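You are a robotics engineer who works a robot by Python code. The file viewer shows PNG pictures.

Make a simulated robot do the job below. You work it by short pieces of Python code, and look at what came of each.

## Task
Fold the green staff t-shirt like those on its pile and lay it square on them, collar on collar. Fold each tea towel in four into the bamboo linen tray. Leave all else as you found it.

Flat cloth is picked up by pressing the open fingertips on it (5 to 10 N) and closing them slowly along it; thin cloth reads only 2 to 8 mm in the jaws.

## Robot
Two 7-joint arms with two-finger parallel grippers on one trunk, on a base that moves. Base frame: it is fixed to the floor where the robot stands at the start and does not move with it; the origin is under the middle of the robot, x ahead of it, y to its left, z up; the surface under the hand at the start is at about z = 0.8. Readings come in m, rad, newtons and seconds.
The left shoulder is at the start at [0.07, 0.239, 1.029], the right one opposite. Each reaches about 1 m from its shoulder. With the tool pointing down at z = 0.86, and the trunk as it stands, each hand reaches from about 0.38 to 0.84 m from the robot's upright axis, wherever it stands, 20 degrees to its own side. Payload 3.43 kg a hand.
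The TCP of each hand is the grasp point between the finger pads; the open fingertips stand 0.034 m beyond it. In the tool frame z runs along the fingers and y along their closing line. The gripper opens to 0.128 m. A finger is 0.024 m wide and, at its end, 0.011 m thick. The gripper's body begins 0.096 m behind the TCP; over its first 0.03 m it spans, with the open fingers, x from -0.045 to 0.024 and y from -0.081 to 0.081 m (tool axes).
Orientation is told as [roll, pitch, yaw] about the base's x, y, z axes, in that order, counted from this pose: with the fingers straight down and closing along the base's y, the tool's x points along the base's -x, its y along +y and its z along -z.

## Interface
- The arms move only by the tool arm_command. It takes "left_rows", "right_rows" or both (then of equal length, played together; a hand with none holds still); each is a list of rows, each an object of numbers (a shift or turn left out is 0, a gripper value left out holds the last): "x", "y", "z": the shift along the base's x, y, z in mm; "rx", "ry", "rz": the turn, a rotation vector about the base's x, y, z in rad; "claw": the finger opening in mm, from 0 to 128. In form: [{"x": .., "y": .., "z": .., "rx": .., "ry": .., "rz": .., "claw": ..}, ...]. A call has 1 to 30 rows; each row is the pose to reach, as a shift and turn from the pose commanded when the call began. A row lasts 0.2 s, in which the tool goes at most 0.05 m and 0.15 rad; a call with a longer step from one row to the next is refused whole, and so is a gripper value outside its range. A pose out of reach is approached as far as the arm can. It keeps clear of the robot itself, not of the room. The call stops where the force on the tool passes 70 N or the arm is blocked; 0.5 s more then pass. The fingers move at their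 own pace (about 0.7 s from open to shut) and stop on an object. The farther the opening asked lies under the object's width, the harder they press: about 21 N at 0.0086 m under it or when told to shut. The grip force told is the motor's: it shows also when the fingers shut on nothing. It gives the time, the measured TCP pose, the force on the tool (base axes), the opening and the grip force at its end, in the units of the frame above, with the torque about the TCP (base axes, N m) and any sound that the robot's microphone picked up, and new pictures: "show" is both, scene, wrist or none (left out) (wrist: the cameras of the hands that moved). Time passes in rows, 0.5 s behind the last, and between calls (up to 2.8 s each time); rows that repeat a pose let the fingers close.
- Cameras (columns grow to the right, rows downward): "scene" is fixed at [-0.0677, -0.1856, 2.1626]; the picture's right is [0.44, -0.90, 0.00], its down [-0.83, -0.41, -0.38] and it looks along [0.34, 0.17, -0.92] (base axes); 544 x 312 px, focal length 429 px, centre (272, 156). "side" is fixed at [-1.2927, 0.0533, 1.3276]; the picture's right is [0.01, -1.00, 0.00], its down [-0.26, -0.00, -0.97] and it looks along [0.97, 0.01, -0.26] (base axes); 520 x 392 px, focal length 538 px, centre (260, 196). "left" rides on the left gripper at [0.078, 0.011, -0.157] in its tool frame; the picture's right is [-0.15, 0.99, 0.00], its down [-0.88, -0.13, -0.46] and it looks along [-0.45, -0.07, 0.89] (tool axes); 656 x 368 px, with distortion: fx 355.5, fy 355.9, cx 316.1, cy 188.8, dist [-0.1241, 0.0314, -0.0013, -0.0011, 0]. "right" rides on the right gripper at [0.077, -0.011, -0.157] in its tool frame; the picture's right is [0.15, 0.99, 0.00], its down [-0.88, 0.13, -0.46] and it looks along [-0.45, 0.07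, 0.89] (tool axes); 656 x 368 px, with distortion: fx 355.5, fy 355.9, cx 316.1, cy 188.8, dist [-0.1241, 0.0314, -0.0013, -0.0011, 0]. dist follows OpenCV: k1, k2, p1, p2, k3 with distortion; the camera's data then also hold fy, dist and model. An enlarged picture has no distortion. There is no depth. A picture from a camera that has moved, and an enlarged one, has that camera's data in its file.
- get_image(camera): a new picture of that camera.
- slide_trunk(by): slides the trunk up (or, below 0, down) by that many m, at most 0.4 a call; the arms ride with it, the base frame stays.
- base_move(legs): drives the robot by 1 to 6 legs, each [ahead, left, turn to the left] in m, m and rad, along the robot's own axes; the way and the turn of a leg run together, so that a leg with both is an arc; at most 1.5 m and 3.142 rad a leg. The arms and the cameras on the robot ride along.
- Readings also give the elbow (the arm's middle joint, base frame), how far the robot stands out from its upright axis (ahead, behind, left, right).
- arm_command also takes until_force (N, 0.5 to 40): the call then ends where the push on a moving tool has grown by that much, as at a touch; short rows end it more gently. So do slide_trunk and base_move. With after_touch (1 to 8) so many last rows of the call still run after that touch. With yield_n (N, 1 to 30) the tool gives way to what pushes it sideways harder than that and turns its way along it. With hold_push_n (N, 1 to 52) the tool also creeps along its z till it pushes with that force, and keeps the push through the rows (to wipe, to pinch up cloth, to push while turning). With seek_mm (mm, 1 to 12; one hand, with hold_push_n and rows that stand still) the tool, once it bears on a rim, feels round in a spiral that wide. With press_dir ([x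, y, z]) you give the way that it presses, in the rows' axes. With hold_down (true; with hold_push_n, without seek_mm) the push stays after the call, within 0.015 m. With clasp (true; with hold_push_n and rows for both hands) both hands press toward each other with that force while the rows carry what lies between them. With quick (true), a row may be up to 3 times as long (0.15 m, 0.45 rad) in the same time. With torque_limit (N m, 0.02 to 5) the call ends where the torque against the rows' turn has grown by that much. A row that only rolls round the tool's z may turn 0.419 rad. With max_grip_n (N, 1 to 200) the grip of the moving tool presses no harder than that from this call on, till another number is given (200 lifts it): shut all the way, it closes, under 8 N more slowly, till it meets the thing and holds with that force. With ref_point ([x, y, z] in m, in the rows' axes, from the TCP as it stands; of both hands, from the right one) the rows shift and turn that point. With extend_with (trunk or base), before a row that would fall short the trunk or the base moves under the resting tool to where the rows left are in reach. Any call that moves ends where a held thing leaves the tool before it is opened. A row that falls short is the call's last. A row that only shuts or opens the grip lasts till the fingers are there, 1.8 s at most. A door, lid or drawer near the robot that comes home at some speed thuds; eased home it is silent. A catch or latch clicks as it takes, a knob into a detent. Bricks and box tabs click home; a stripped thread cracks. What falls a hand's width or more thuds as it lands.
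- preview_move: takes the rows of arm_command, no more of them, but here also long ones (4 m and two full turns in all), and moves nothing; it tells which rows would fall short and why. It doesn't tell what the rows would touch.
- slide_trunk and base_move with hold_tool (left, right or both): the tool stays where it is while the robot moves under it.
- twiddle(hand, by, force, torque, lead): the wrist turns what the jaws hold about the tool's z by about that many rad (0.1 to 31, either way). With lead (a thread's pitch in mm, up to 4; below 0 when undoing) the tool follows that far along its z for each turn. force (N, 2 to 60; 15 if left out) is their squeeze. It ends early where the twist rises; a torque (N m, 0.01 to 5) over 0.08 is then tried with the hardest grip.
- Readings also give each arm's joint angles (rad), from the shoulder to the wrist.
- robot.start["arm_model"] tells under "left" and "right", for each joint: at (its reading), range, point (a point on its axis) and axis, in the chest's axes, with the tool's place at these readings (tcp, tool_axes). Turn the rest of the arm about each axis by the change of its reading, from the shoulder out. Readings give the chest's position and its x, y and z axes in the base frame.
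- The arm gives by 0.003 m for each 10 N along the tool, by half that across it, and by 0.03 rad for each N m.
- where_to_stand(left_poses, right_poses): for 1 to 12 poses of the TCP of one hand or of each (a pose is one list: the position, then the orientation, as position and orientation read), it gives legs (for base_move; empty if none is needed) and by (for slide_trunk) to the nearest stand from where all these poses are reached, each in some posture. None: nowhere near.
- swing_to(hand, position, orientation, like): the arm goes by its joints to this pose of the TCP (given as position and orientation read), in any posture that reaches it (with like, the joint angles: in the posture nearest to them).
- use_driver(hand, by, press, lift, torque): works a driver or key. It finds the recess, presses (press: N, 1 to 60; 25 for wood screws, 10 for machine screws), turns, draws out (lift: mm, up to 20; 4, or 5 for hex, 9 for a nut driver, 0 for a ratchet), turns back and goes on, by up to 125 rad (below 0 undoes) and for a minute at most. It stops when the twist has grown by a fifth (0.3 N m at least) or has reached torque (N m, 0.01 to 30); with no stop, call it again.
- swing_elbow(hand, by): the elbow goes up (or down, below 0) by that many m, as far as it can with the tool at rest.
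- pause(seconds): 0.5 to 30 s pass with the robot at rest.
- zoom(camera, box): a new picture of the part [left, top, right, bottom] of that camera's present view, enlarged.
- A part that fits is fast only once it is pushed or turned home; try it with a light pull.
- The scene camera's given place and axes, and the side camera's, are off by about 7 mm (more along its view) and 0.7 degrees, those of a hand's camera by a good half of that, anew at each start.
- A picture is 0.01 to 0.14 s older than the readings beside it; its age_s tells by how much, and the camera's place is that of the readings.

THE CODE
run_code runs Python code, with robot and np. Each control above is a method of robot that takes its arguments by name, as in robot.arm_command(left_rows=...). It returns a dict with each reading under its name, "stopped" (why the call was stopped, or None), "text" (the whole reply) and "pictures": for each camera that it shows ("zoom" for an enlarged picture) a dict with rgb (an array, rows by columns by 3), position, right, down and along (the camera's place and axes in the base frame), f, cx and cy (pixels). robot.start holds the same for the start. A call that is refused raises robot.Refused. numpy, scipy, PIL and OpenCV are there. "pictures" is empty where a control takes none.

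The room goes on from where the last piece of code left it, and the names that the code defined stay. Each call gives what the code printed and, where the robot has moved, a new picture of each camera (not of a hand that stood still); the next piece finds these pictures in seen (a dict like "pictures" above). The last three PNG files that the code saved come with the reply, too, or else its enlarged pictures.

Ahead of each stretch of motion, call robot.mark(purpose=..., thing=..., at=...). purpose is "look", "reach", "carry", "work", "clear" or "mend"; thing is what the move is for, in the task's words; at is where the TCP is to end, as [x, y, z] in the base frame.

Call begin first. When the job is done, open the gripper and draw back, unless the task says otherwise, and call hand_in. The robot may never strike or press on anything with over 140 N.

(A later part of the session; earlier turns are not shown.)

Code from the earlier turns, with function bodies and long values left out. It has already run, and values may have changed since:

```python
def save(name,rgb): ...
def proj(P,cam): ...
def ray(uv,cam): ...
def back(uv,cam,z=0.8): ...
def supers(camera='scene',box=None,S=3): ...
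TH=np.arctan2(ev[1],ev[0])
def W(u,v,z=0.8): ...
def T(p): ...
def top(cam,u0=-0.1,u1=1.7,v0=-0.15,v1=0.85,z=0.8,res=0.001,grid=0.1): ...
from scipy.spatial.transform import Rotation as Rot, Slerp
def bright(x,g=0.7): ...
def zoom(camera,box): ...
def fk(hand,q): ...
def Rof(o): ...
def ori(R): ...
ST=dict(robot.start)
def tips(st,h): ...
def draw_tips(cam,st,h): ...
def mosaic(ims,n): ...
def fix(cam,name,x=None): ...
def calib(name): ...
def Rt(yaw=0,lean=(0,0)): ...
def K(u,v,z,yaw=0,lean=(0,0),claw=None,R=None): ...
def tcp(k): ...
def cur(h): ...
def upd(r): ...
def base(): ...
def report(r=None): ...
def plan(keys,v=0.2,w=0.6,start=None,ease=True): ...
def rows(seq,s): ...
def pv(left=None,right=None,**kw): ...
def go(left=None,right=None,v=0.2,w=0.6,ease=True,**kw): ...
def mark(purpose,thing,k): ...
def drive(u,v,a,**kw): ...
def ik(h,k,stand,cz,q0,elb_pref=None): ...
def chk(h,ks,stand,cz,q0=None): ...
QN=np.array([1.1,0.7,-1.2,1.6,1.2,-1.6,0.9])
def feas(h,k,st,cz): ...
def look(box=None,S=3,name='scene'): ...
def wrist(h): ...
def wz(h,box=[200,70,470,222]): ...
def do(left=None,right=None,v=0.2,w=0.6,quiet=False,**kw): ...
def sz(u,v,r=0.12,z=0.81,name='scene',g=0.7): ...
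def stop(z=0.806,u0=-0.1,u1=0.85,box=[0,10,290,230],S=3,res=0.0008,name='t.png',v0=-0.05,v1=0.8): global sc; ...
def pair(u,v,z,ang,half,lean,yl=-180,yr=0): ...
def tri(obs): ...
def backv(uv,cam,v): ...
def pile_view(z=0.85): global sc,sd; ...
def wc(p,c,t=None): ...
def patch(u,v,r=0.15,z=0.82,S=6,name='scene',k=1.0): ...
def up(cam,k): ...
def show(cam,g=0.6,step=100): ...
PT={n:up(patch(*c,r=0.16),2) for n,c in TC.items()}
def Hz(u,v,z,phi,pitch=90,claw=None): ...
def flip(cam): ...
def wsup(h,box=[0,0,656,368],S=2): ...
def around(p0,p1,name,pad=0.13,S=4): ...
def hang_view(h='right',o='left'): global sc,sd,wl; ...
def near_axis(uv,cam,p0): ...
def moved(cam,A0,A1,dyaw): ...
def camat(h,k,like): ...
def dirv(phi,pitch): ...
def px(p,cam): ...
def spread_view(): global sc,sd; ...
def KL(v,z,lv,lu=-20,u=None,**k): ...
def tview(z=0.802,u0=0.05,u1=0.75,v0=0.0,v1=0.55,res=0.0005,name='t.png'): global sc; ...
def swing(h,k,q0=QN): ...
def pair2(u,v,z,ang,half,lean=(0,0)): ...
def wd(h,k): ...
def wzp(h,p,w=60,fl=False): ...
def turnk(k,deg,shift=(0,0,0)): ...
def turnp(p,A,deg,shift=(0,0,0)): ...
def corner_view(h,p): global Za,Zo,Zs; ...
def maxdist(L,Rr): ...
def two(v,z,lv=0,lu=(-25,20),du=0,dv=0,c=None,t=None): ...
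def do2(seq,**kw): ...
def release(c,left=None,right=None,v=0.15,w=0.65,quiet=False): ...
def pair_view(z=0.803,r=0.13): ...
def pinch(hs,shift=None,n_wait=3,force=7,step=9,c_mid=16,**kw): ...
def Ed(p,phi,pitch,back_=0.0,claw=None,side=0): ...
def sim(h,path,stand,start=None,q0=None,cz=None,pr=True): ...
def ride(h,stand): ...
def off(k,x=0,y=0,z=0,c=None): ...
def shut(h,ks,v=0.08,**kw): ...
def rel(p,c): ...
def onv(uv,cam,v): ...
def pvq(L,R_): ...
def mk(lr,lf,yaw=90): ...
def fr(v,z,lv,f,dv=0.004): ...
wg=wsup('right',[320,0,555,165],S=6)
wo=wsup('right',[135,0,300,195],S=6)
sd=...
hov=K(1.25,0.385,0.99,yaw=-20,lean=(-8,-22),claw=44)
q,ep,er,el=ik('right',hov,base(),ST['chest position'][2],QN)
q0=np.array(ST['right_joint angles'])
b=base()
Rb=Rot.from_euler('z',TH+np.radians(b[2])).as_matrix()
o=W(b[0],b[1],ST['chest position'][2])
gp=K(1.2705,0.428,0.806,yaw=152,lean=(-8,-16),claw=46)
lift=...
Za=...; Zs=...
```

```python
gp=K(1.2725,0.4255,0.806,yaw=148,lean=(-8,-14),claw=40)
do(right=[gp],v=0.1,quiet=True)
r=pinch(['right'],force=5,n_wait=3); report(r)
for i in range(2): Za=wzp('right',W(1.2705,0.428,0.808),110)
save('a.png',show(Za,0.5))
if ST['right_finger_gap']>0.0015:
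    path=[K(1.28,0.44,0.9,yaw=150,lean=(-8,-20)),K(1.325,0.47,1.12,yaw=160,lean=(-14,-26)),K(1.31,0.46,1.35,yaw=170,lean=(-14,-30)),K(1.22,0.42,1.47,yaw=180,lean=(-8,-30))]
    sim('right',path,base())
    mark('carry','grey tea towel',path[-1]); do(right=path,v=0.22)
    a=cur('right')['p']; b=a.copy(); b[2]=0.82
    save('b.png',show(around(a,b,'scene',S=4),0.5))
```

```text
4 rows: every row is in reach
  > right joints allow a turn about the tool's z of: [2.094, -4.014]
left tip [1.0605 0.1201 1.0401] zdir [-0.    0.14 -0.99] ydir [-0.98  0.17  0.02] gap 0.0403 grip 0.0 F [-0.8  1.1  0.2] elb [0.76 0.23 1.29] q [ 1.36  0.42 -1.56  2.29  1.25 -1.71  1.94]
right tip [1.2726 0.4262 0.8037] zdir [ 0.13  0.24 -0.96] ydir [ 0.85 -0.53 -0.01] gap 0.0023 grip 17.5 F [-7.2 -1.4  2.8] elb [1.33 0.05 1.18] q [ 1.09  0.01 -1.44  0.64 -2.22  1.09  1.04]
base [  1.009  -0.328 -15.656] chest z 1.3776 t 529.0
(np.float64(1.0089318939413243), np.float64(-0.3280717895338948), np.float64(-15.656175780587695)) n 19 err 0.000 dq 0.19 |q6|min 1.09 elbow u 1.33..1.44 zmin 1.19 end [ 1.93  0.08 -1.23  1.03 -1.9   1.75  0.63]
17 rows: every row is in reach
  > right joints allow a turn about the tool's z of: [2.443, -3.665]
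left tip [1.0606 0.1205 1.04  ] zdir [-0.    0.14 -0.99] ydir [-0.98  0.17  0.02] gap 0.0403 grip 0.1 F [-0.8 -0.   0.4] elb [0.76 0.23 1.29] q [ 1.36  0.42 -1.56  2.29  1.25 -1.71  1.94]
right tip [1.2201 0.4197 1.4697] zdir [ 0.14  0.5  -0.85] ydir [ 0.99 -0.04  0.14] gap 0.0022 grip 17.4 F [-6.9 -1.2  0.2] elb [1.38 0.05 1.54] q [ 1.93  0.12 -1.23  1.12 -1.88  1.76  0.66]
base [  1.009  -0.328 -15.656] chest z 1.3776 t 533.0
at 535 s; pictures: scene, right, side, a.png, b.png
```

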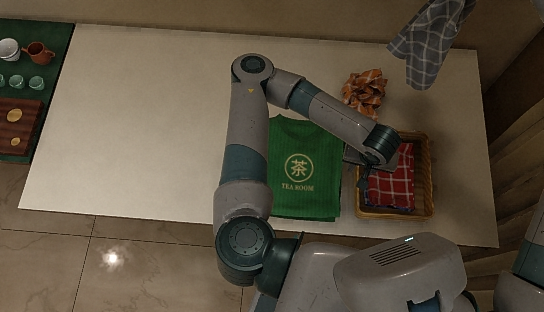

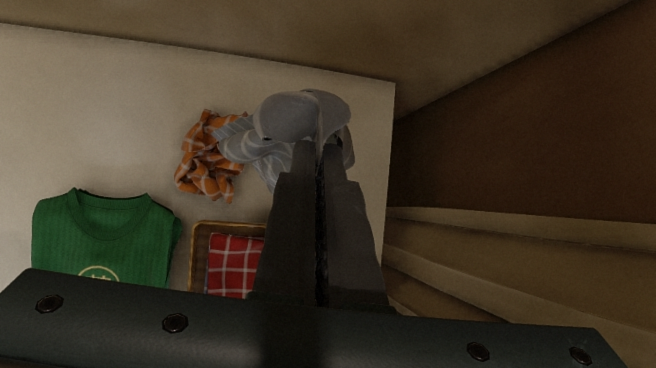

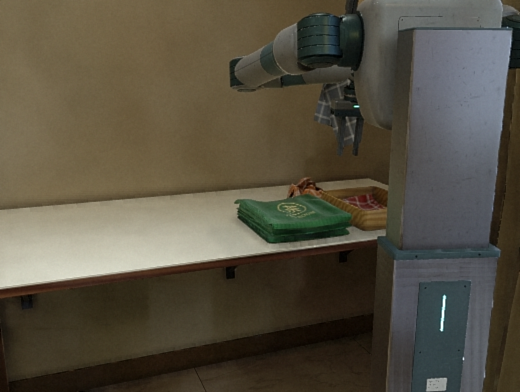

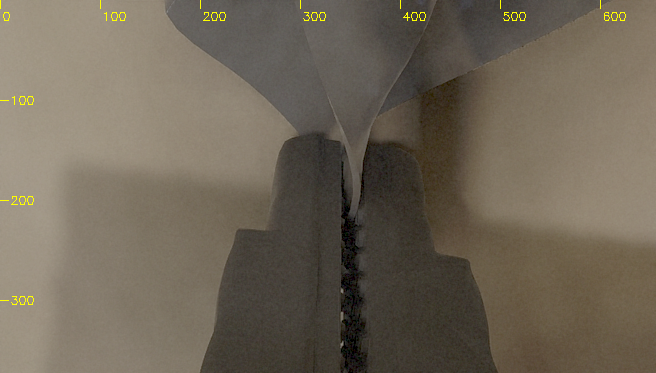

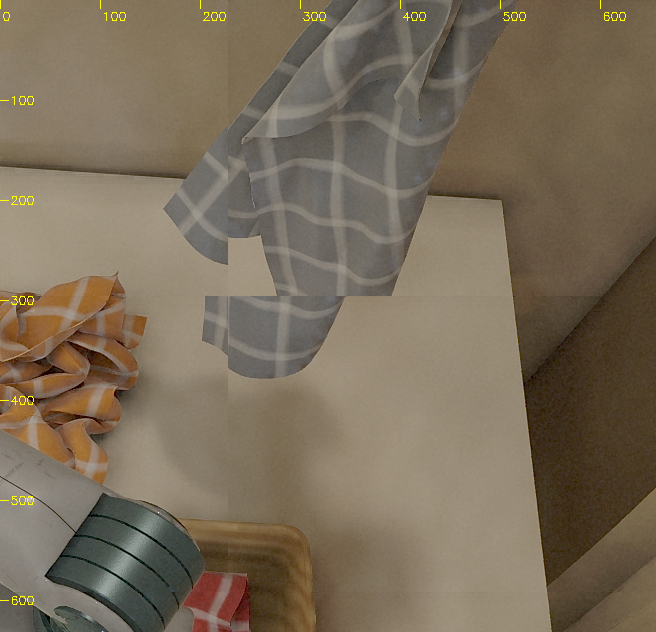

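```python
kR=K(0.44,0.43,1.42,yaw=196,lean=(0,-25))
mark('carry','grey tea towel',kR)
r=drive(0.42,-0.30,0); print(np.round(base(),3), r.get('stopped'))
L=[Hz(0.36,0.18,1.02,84,50,38),Hz(0.37,0.23,1.02,72,103,38)]; R_=[K(0.43,0.455,1.445,yaw=196,lean=(0,-28)),kR]
sim('left',L,base()); sim('right',R_,base())
do(L,R_,v=0.2,w=0.7)
hang_view('right','left'); hang_view('right','left')
```

```text
[ 0.41  -0.297 -0.014] None
(np.float64(0.4095488907270283), np.float64(-0.29702238603219905), np.float64(-0.01442797351621964)) n 16 err 0.006 dq 0.25 |q6|min 1.70 elbow u 0.02..0.07 zmin 1.16 end [ 1.08  0.31 -2.44  1.97 -1.03 -1.96  2.1 ]
(np.float64(0.4095488907270283), np.float64(-0.29702238603219905), np.float64(-0.01442797351621964)) n 3 err 0.000 dq 0.08 |q6|min 1.78 elbow u 0.68..0.71 zmin 1.51 end [ 1.86  0.2  -1.22  1.29 -1.8   1.83  0.76]
14 rows: every row is in reach
  > left joints allow a turn about the tool's z of: [5.061, -1.047]
  > right joints allow a turn about the tool's z of: [2.269, -3.665]
left tip [0.369  0.2288 1.0196] zdir [0.31 0.93 0.22] ydir [-0.95  0.31  0.  ] gap 0.0373 grip 0.0 F [-2.9 -1.8 -0.5] elb [0.01 0.09 1.13] q [ 0.95  0.42 -2.25  2.   -1.16 -1.78  1.96]
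right tip [0.4382 0.4301 1.4203] zdir [ 0.    0.43 -0.9 ] ydir [0.96 0.25 0.12] gap 0.0022 grip 17.4 F [-6.5 -2.6  0.7] elb [0.72 0.17 1.54] q [ 1.94  0.24 -1.34  1.35 -1.69  1.76  0.8 ]
base [ 0.41  -0.297 -0.014] chest z 1.3766 t 543.2
at 544 s; pictures: scene, right, left, side, a.png
```

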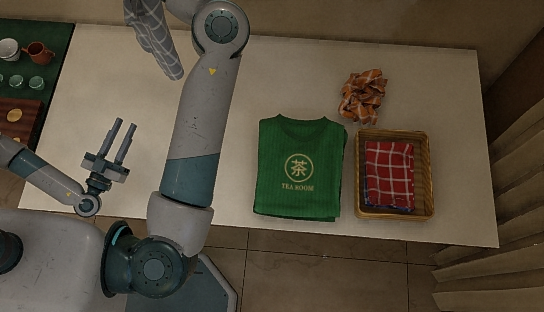

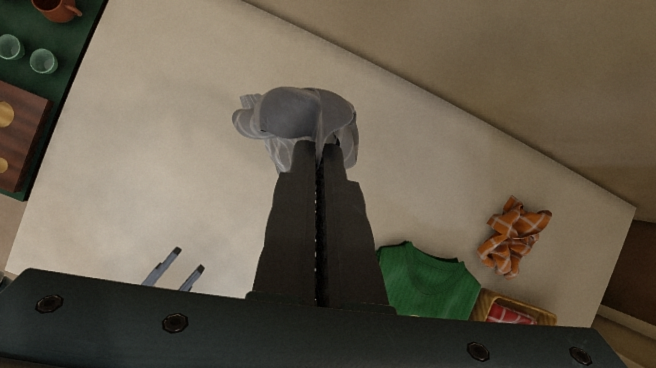

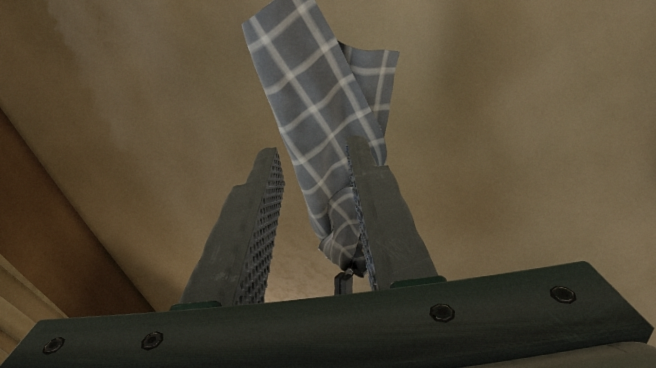

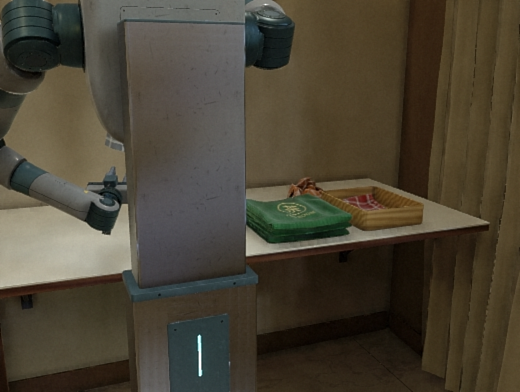

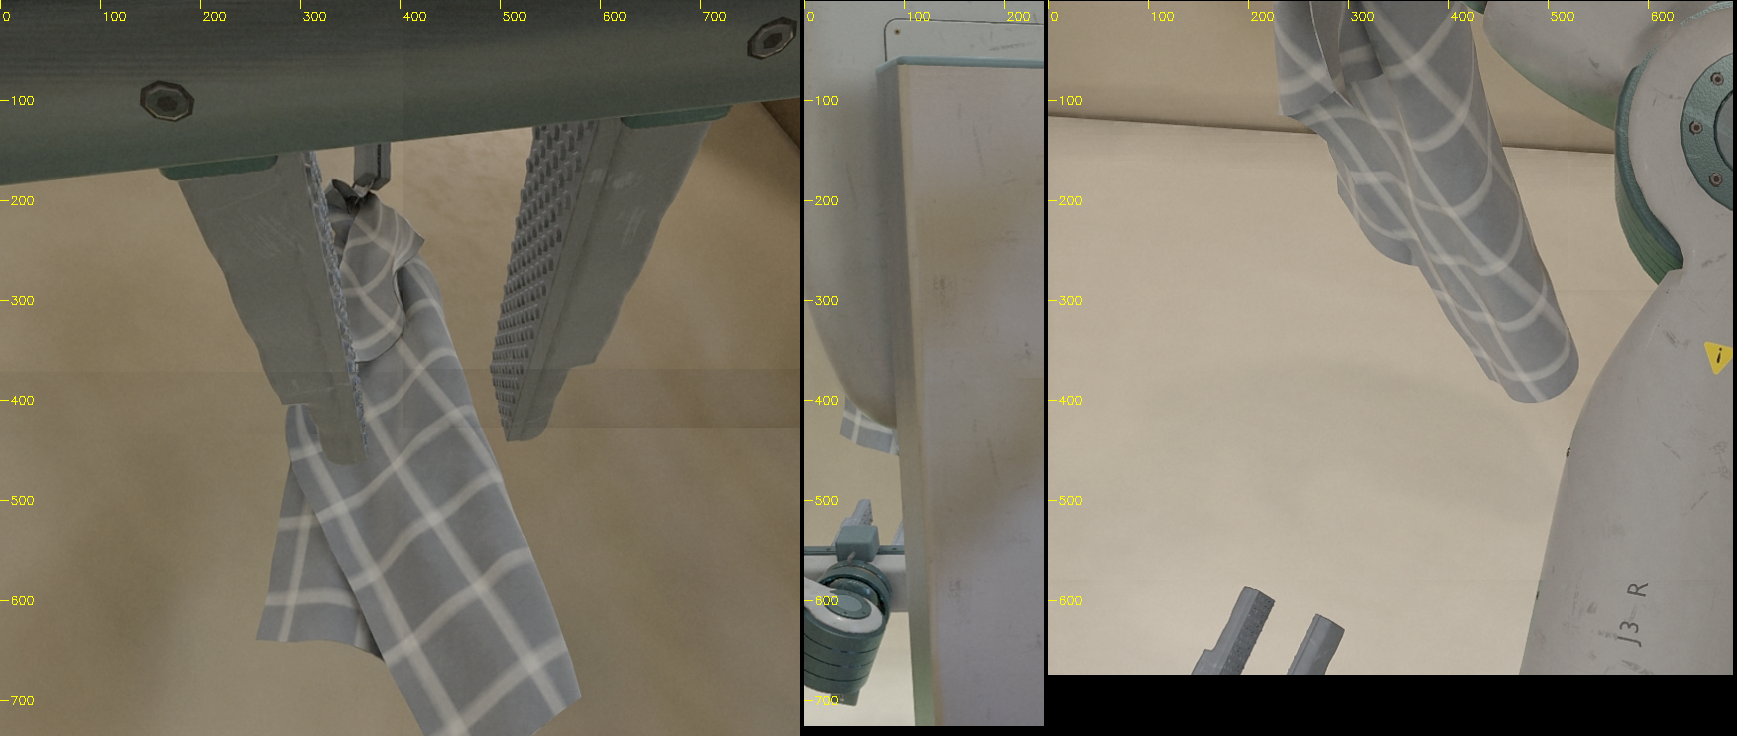

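```python
for i in range(2):
    wl=flip(wsup('left',[230,0,420,300],S=4)); wr=wsup('right',[220,70,380,190],S=6); sc=look(box=[110,0,200,90],S=6)
save('a.png',show(wl,0.6)); save('b.png',show(wr,0.6)); save('c.png',show(up(sc,2),0.7))
```

```text
at 544 s; pictures: a.png, b.png, c.png
```

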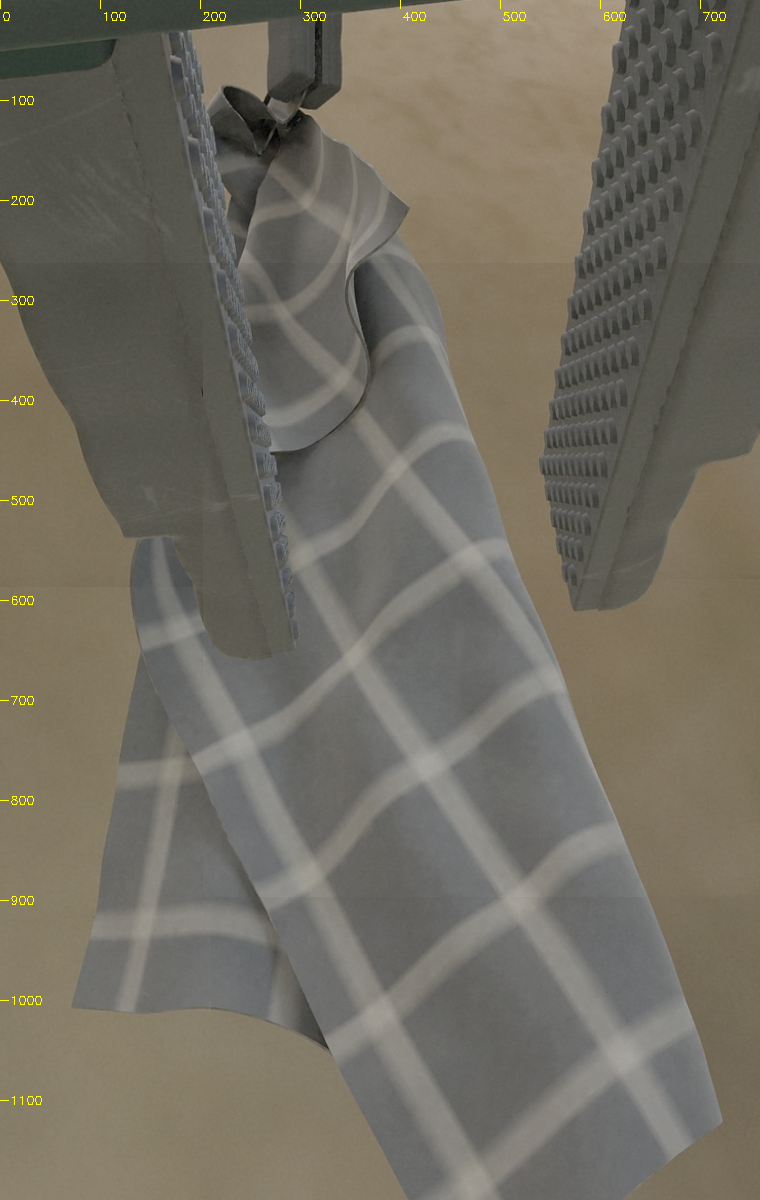

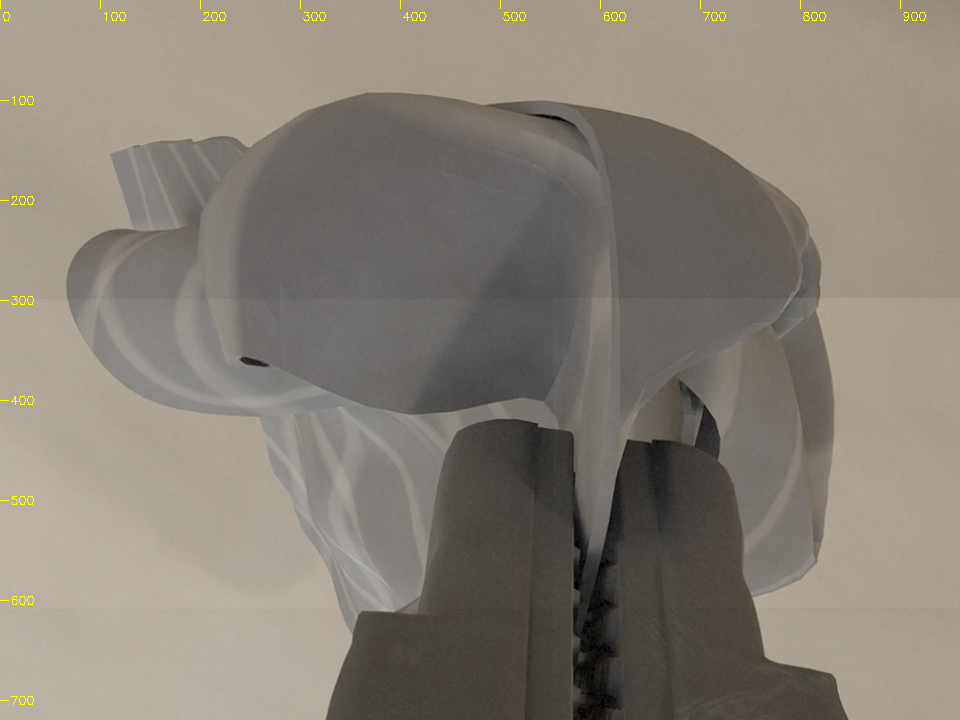

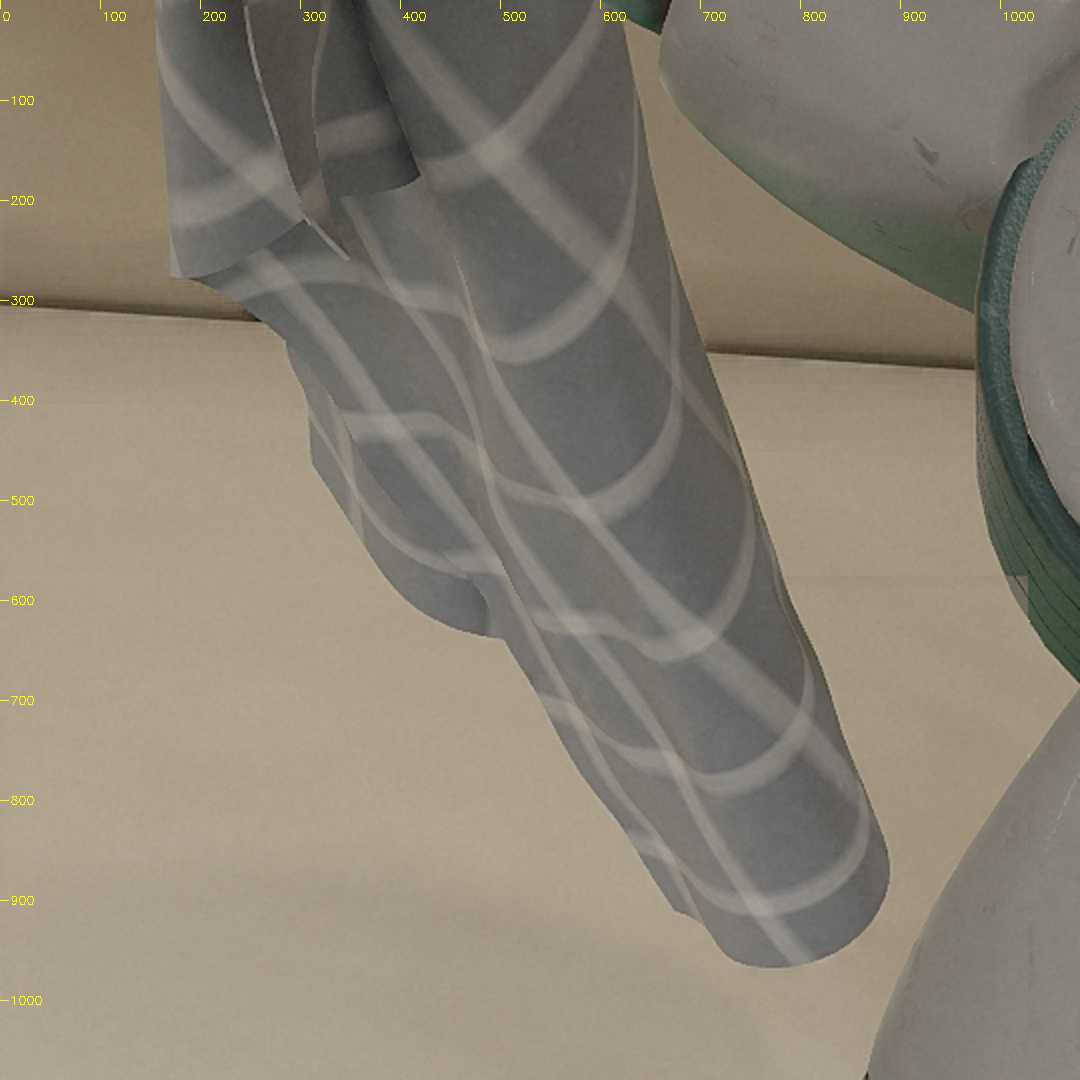

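```python
pts={}
for n,a,b in [('corner',(72,1007),(313,462)),('corner_wr',(72,1007),None),('s1end',(127,1010),(360,535)),('x1',(142,922),(350,470)),('s2end',(277,1025),(495,635)),('e1',(92,925),(310,400))]:
    if b is None: p,e=tri([(np.array(a),wl),(np.array((111,154)),wr)])
    else: p,e=tri([(np.array(a),wl),(np.array(b)/2,sc)])
    pts[n]=p; print(n,T(p).round(3),np.round(e).tolist())
corner_view('left',pts['corner'])
```

```text
corner [0.35  0.503 1.056] [[3.0, 1.0], [-2.0, -0.0]]
corner_wr [0.349 0.503 1.056] [[-1.0, 0.0], [1.0, 0.0]]
s1end [0.363 0.486 1.048] [[3.0, 1.0], [-2.0, -1.0]]
x1 [0.368 0.487 1.074] [[3.0, 1.0], [-2.0, -1.0]]
s2end [0.401 0.466 1.035] [[0.0, 0.0], [0.0, -0.0]]
e1 [0.356 0.504 1.08 ] [[4.0, 2.0], [-2.0, -1.0]]
(np.int64(339), np.int64(174)) (np.int64(275), np.int64(164)) (np.int64(336), np.int64(194))
at 544 s; pictures: a.png
```

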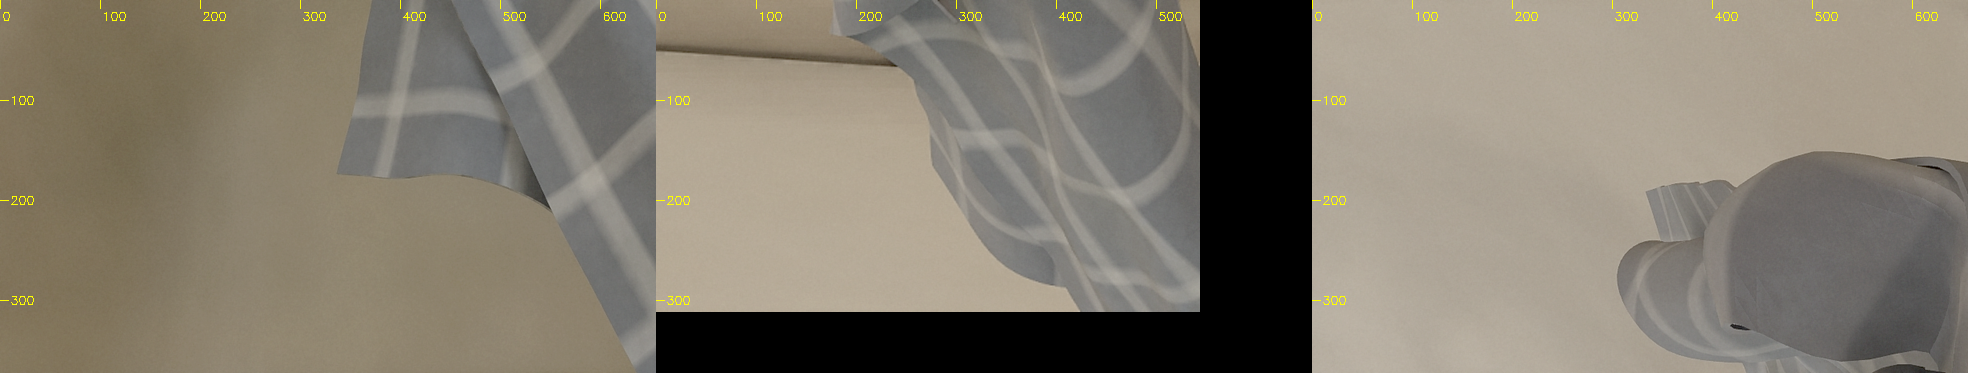

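```python
def Hr(u,v,z,phi,pitch,roll,claw=None):
    a=np.radians(phi); return K(u,v,z,yaw=-90+phi+roll,lean=(-pitch*np.cos(a),-pitch*np.sin(a)),claw=claw)
R_=[K(0.44,0.455,1.435,yaw=248,lean=(0,-25)),K(0.44,0.48,1.45,yaw=300,lean=(0,-25))]
L=[Hr(0.345,0.245,1.035,67,106,-90,38),Hr(0.335,0.275,1.05,62,110,-180,38)]
sim('left',L,base()); sim('right',R_,base())
mark('reach','grey tea towel',Hr(0.40,0.39,1.10,62,112,-180))
do(L,R_,v=0.2,w=0.68)
for i in range(2):
    wl=wsup('left',[200,0,440,200],S=4); wr=wsup('right',[220,0,440,190],S=4); sc=look(box=[100,0,200,120],S=6)
save('a.png',show(wl,0.6)); save('b.png',show(wr,0.6)); save('c.png',show(up(sc,1.5),0.7))
```

```text
(np.float64(0.40951168245748804), np.float64(-0.29711520599060137), np.float64(-0.01442797351621964)) n 27 err 0.000 dq 0.12 |q6|min 1.78 elbow u 0.01..0.03 zmin 1.13 end [ 1.21  0.43 -2.52  1.89 -1.19 -1.8  -0.81]
(np.float64(0.40951168245748804), np.float64(-0.29711520599060137), np.float64(-0.01442797351621964)) n 17 err 0.000 dq 0.13 |q6|min 1.69 elbow u 0.67..0.71 zmin 1.53 end [ 1.99  0.12 -1.42  0.97 -1.67  1.69 -1.25]
24 rows: every row is in reach
  > left joints allow a turn about the tool's z of: [2.094, -3.84]
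  > right joints allow a turn about the tool's z of: [4.189, -1.745]
left tip [0.3356 0.2764 1.0499] zdir [0.44 0.83 0.34] ydir [ 0.88 -0.47 -0.  ] gap 0.0373 grip 0.1 F [-3.9  1.3 -0.8] elb [-0.06  0.07  1.16] q [ 0.98  0.61 -2.14  1.91 -1.37 -1.49 -0.94]
right tip [0.4403 0.4796 1.4499] zdir [ 0.    0.42 -0.91] ydir [-0.49  0.79  0.37] gap 0.002 grip 17.0 F [-3.6 -0.9  1.1] elb [0.68 0.16 1.56] q [ 2.    0.16 -1.41  1.05 -1.66  1.7  -1.2 ]
base [ 0.41  -0.297 -0.014] chest z 1.3779 t 549.8
at 551 s; pictures: scene, right, left, side, a.png, b.png, c.png
```

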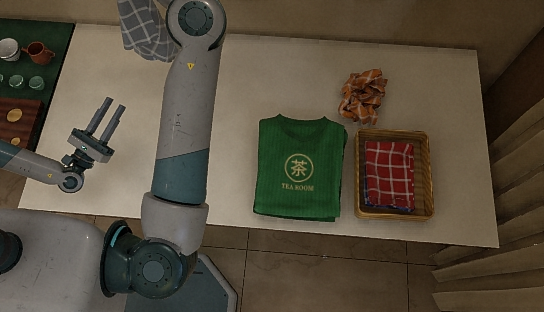

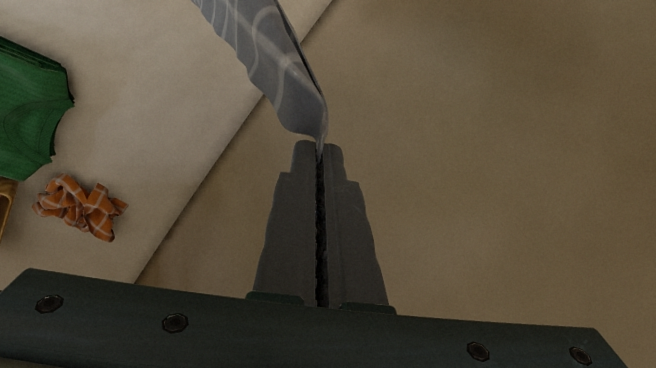

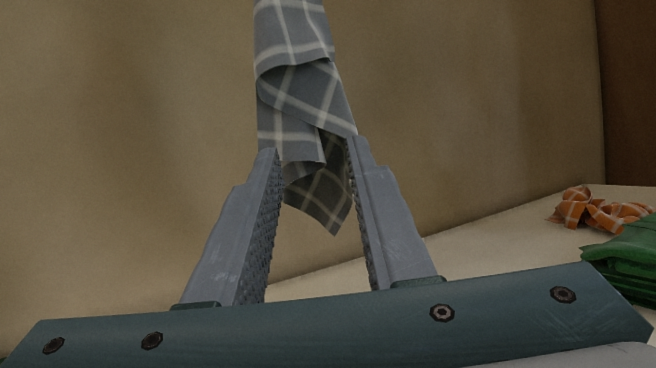

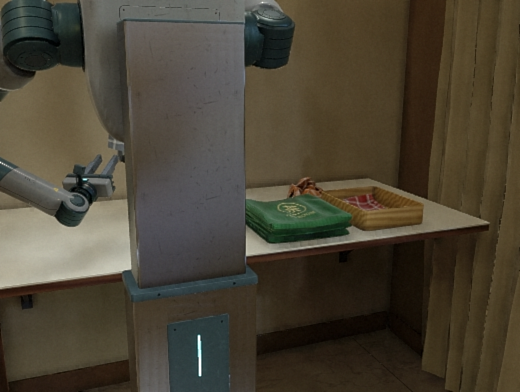

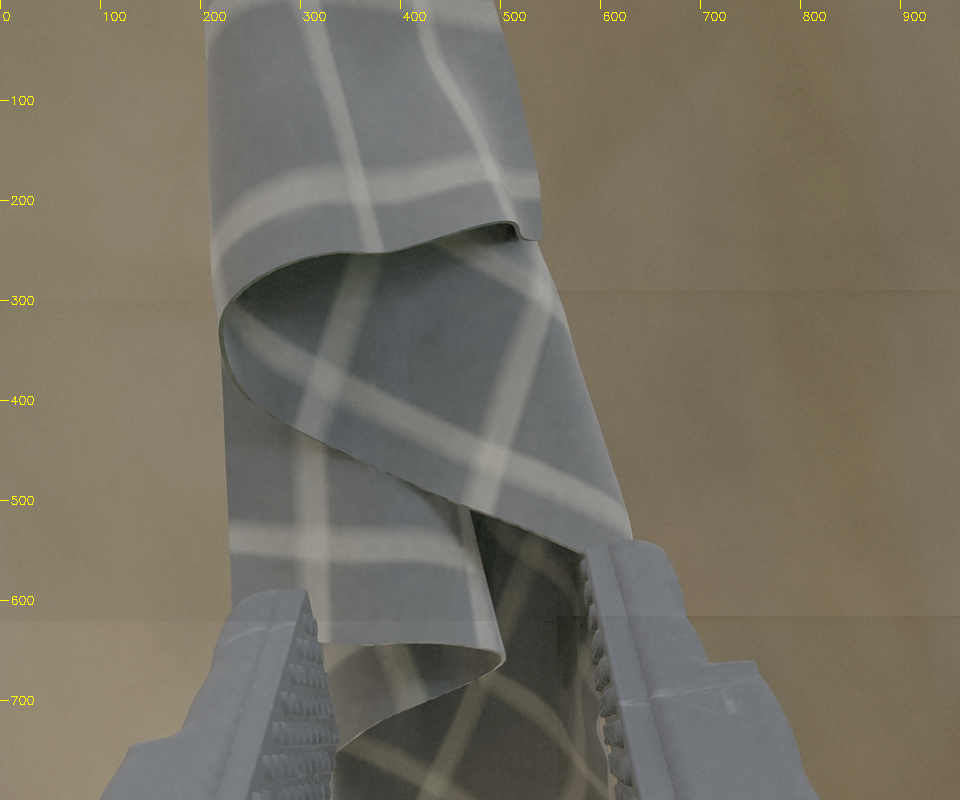

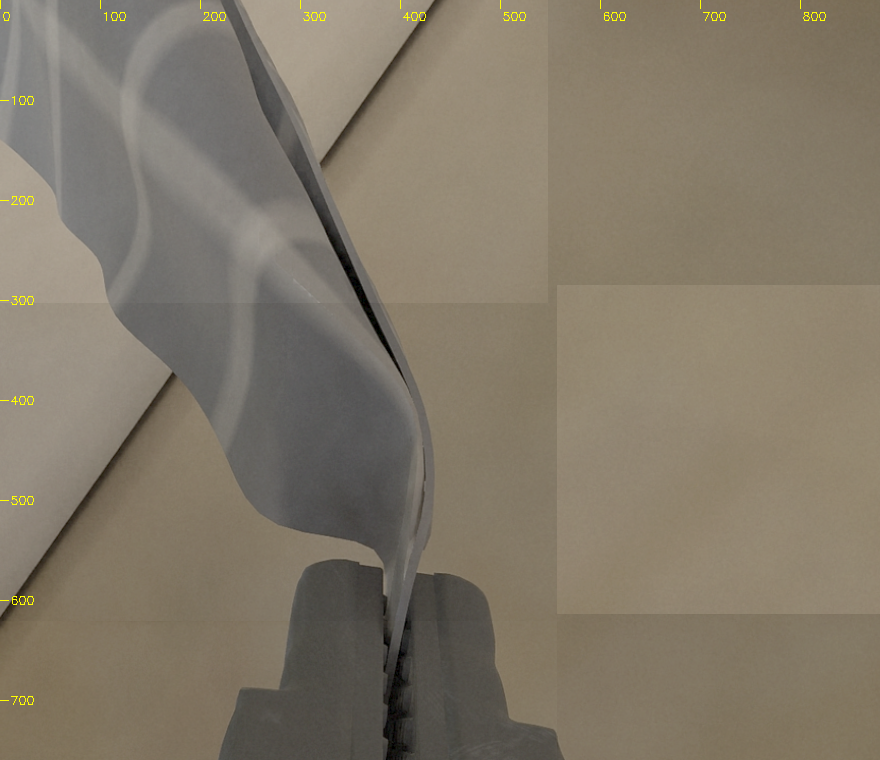

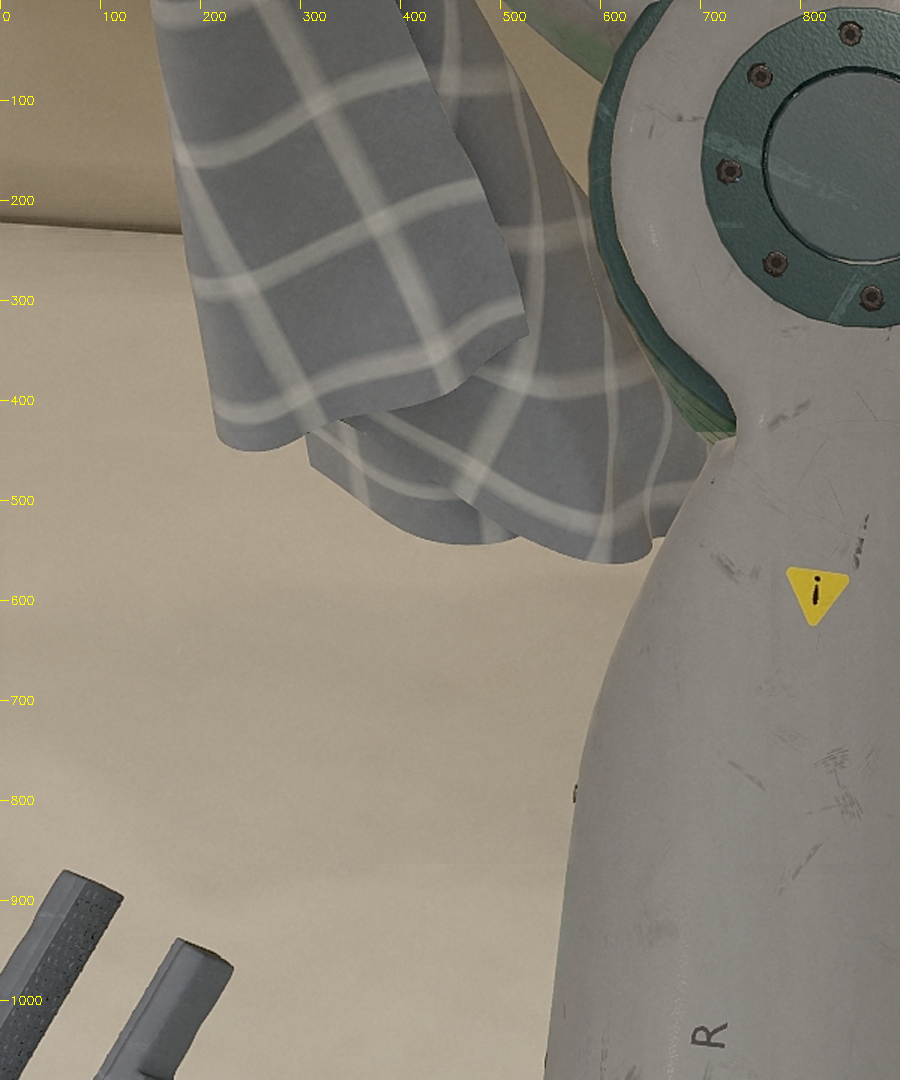

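```python
pts={}
for n,a,b in [('corner',(541,240),(527,335)),('x1',(490,178),(438,352)),('x2',(358,190),(295,395)),('s7',(538,188),(520,305)),('s6',(497,25),(480,187))]:
    p,e=tri([(np.array(a),wl),(np.array(b)/1.5,sc)]); pts[n]=p; print(n,T(p).round(3),np.round(e).tolist())
A=cur('right')['p']; print(np.linalg.norm(A-pts['corner']), T(turnp(pts['corner'],A,-110)).round(3))
```

```text
corner [0.456 0.446 1.146] [[2.0, 1.0], [-1.0, -1.0]]
x1 [0.433 0.428 1.158] [[3.0, 2.0], [-2.0, -1.0]]
x2 [0.388 0.413 1.151] [[1.0, 1.0], [-0.0, -0.0]]
s7 [0.457 0.447 1.161] [[2.0, 1.0], [-1.0, -1.0]]
s6 [0.455 0.454 1.207] [[1.0, 1.0], [-1.0, -1.0]]
0.3057487173396666 [0.403 0.477 1.146]
at 551 s; pictures: none, as the robot has not moved
```

```python
R_=[K(0.44,0.455,1.43,yaw=245,lean=(0,-24)),K(0.44,0.43,1.41,yaw=188,lean=(0,-22))]
L=[Hr(0.355,0.28,1.055,72,106,-90,38),Hz(0.385,0.295,1.06,82,103,38)]
sim('left',L,base()); sim('right',R_,base())
mark('reach','grey tea towel',Hz(0.40,0.44,1.12,82,103))
do(L,R_,v=0.2,w=0.68)
for i in range(2):
    wl=flip(wsup('left',[220,0,420,300],S=4)); wr=wsup('right',[180,0,420,200],S=4); sc=look(box=[100,0,200,120],S=6)
save('a.png',show(wl,0.6)); save('b.png',show(wr,0.6)); save('c.png',show(up(sc,1.5),0.7))
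```

```text
(np.float64(0.4095488907270283), np.float64(-0.29702238603219905), np.float64(-0.01442797351621964)) n 27 err 0.000 dq 0.11 |q6|min 1.46 elbow u -0.05..0.02 zmin 1.06 end [ 0.67  0.45 -1.65  1.93 -1.17 -1.46  1.71]
(np.float64(0.4095488907270283), np.float64(-0.29702238603219905), np.float64(-0.01442797351621964)) n 18 err 0.000 dq 0.13 |q6|min 1.69 elbow u 0.67..0.71 zmin 1.53 end [ 1.92  0.2  -1.35  1.25 -1.67  1.76  0.89]
24 rows: every row is in reach
  > left joints allow a turn about the tool's z of: [5.061, -1.396]
  > right joints allow a turn about the tool's z of: [2.094, -3.84]
left tip [0.3841 0.2945 1.06  ] zdir [0.13 0.96 0.23] ydir [-0.99  0.14 -0.  ] gap 0.0373 grip 0.0 F [-3.5 -1.  -0.1] elb [0.02 0.02 1.06] q [ 0.66  0.44 -1.65  1.95 -1.19 -1.48  1.69]
right tip [0.4402 0.4296 1.41  ] zdir [-0.    0.37 -0.93] ydir [0.99 0.13 0.05] gap 0.002 grip 17.0 F [-6.2 -2.5  1. ] elb [0.71 0.17 1.53] q [ 1.93  0.23 -1.35  1.3  -1.65  1.77  0.92]
base [ 0.41  -0.297 -0.014] chest z 1.3774 t 557.1
at 558 s; pictures: scene, right, left, side, a.png, b.png, c.png
```

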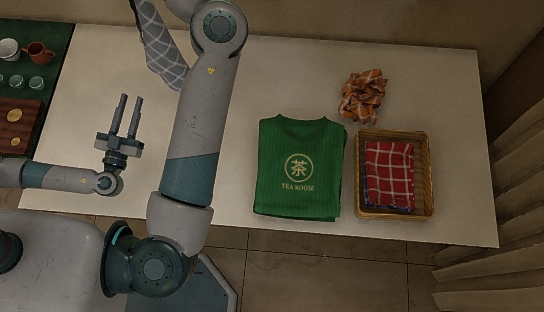

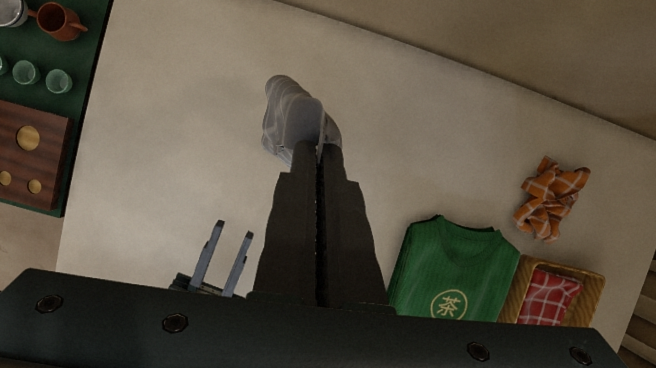

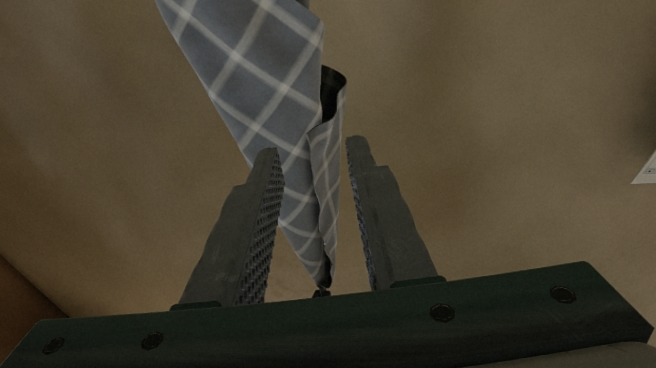

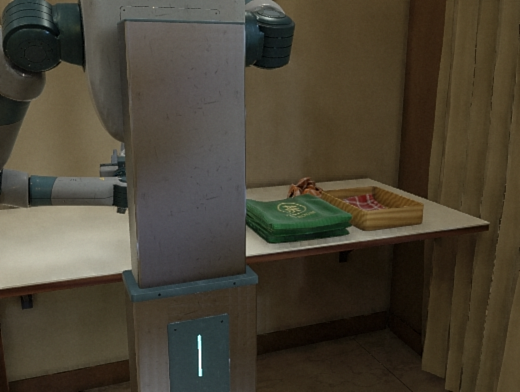

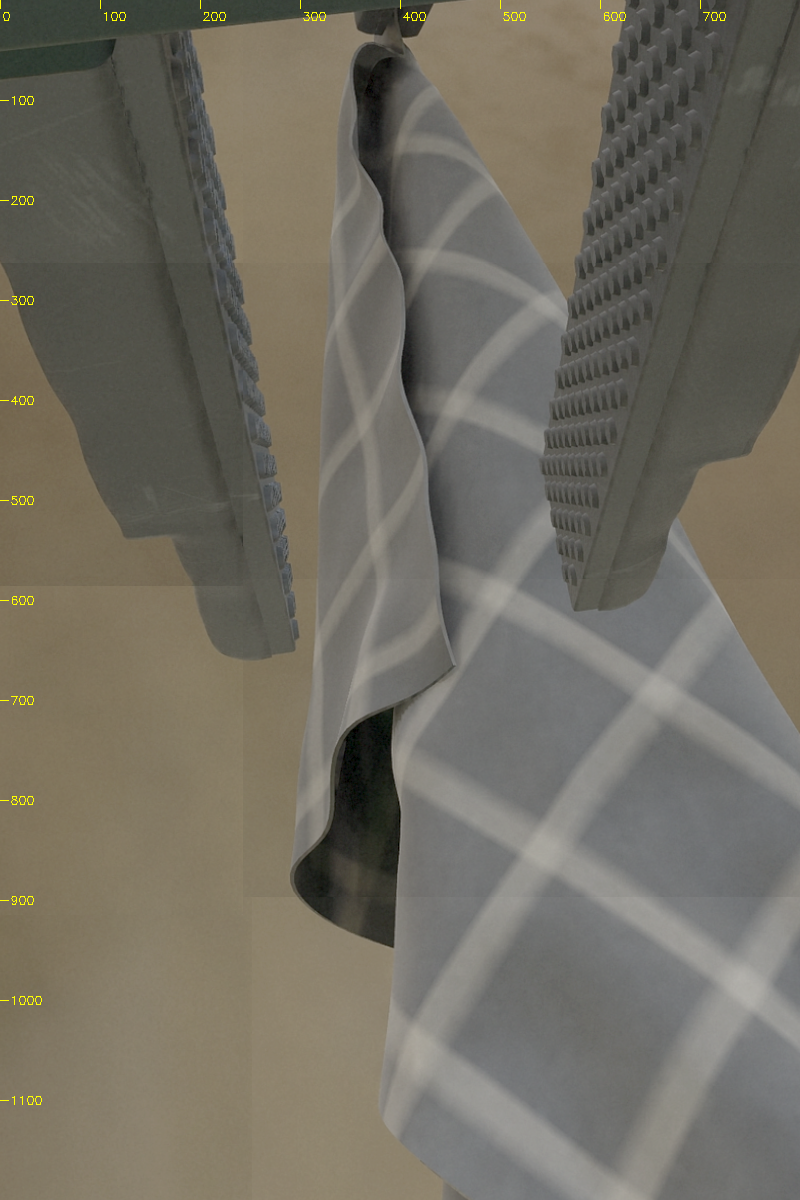

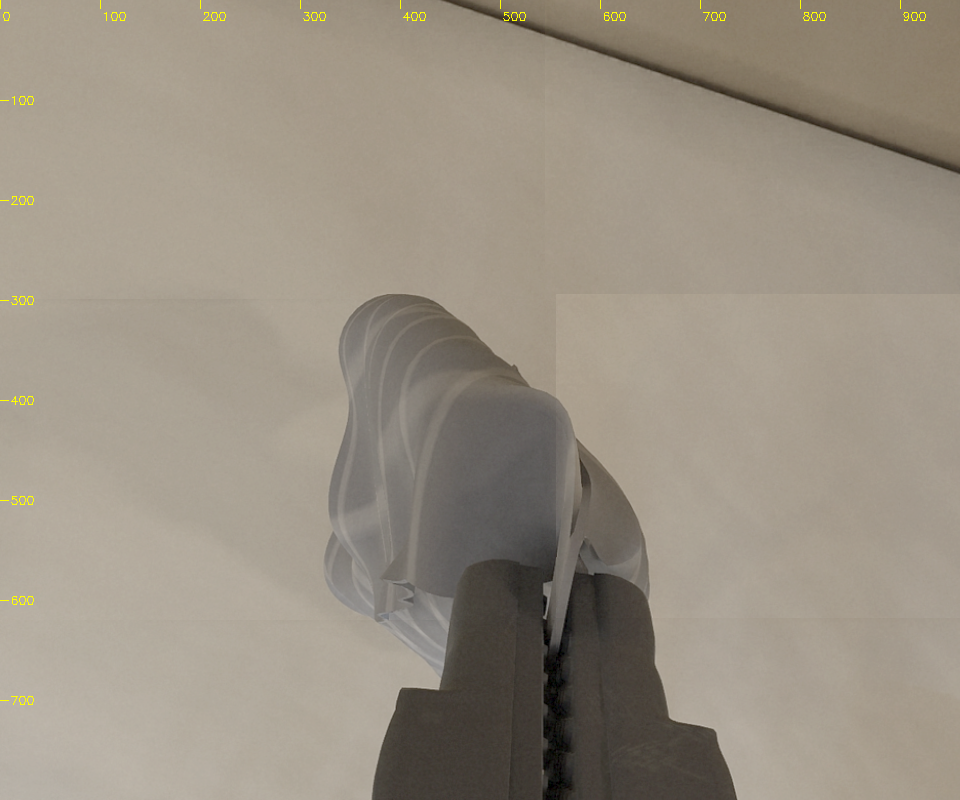

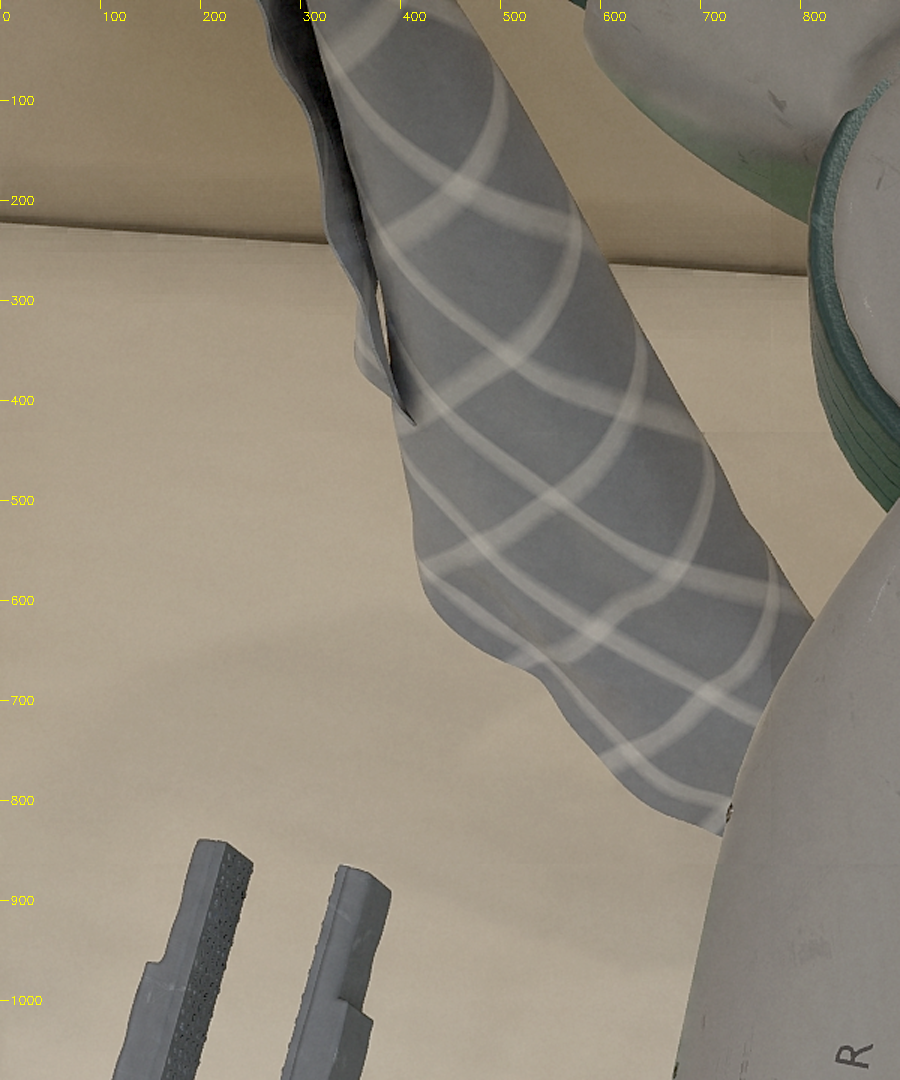

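```python
c=cur('left'); pts={}
for n,obs in [('corner',[((455,665),wl),(np.array((416,426))/1.5,sc),((378,621),wr)]),('s7',[((440,620),wl),(np.array((395,385))/1.5,sc)]),('x1',[((360,675),wl),(np.array((362,350))/1.5,sc)]),('s6',[((425,462),wl),(np.array((362,285))/1.5,sc)]),
  ('pA',[((655,690),wl),(np.array((555,497))/1.5,sc)]),('pA2',[((655,690),wl),(np.array((512,358))/1.5,sc)]),('pB',[((490,595),wl),(np.array((440,412))/1.5,sc)]),('pC',[((545,852),wl),(np.array((487,548))/1.5,sc)]),('pD',[((745,985),wl),(np.array((597,632))/1.5,sc)]),('pE',[((410,770),wl),(np.array((403,462))/1.5,sc)])]:
    p,e=tri([(np.array(a),cam) for a,cam in obs]); pts[n]=p; print(n,T(p).round(3),rel(p,c),np.round(e).tolist())
```

```text
corner [0.416 0.422 1.122] [-30.6 -14.2 141.9] [[-0.0, -3.0], [-3.0, 3.0], [5.0, -5.0]]
s7 [0.415 0.428 1.139] [-45.3 -12.3 150.8] [[-2.0, -1.0], [1.0, 0.0]]
x1 [0.397 0.445 1.134] [-37.1   7.7 163.6] [[5.0, 1.0], [-3.0, -1.0]]
s6 [0.419 0.427 1.19 ] [-95.7 -16.6 162.4] [[-1.0, -0.0], [0.0, -0.0]]
pA [0.461 0.413 1.105] [-14.3 -59.8 134.5] [[2.0, 0.0], [-1.0, -0.0]]
pA2 [0.46  0.444 1.128] [-29.8 -54.9 169.9] [[-50.0, -13.0], [26.0, 11.0]]
pB [0.429 0.419 1.139] [-46.7 -27.5 144.4] [[6.0, 2.0], [-4.0, -1.0]]
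pC [0.427 0.416 1.068] [ 20.9 -26.3 124.5] [[4.0, 1.0], [-2.0, -1.0]]
pD [0.459 0.408 1.033] [ 54.3 -59.  112.8] [[-0.0, -0.0], [0.0, -0.0]]
pE [0.403 0.428 1.097] [ -4.8  -0.8 139.9] [[6.0, 2.0], [-3.0, -1.0]]
at 558 s; pictures: none, as the robot has not moved
```

```python
kR=K(0.44,0.42,1.41,yaw=128,lean=(0,-22)); kL=Hz(0.42,0.33,1.11,98,103,36)
sim('left',[kL],base())
do([kL],[kR],v=0.15,w=0.6,quiet=True)
for i in range(2):
    wl=flip(wsup('left',[230,20,400,290],S=4)); wr=wsup('right',[180,0,420,200],S=4); sc=look(box=[100,0,200,120],S=6)
save('a.png',show(wl,0.6)); save('b.png',show(wr,0.6)); save('c.png',show(up(sc,1.5),0.7))
```

```text
(np.float64(0.4095488907270283), np.float64(-0.29702238603219905), np.float64(-0.01442797351621964)) n 4 err 0.000 dq 0.09 |q6|min 1.51 elbow u 0.03..0.12 zmin 1.05 end [ 0.68  0.2  -1.51  1.81 -1.11 -1.67  1.47]
10 rows: every row is in reach
at 566 s; pictures: scene, right, left, side, a.png, b.png, c.png
```

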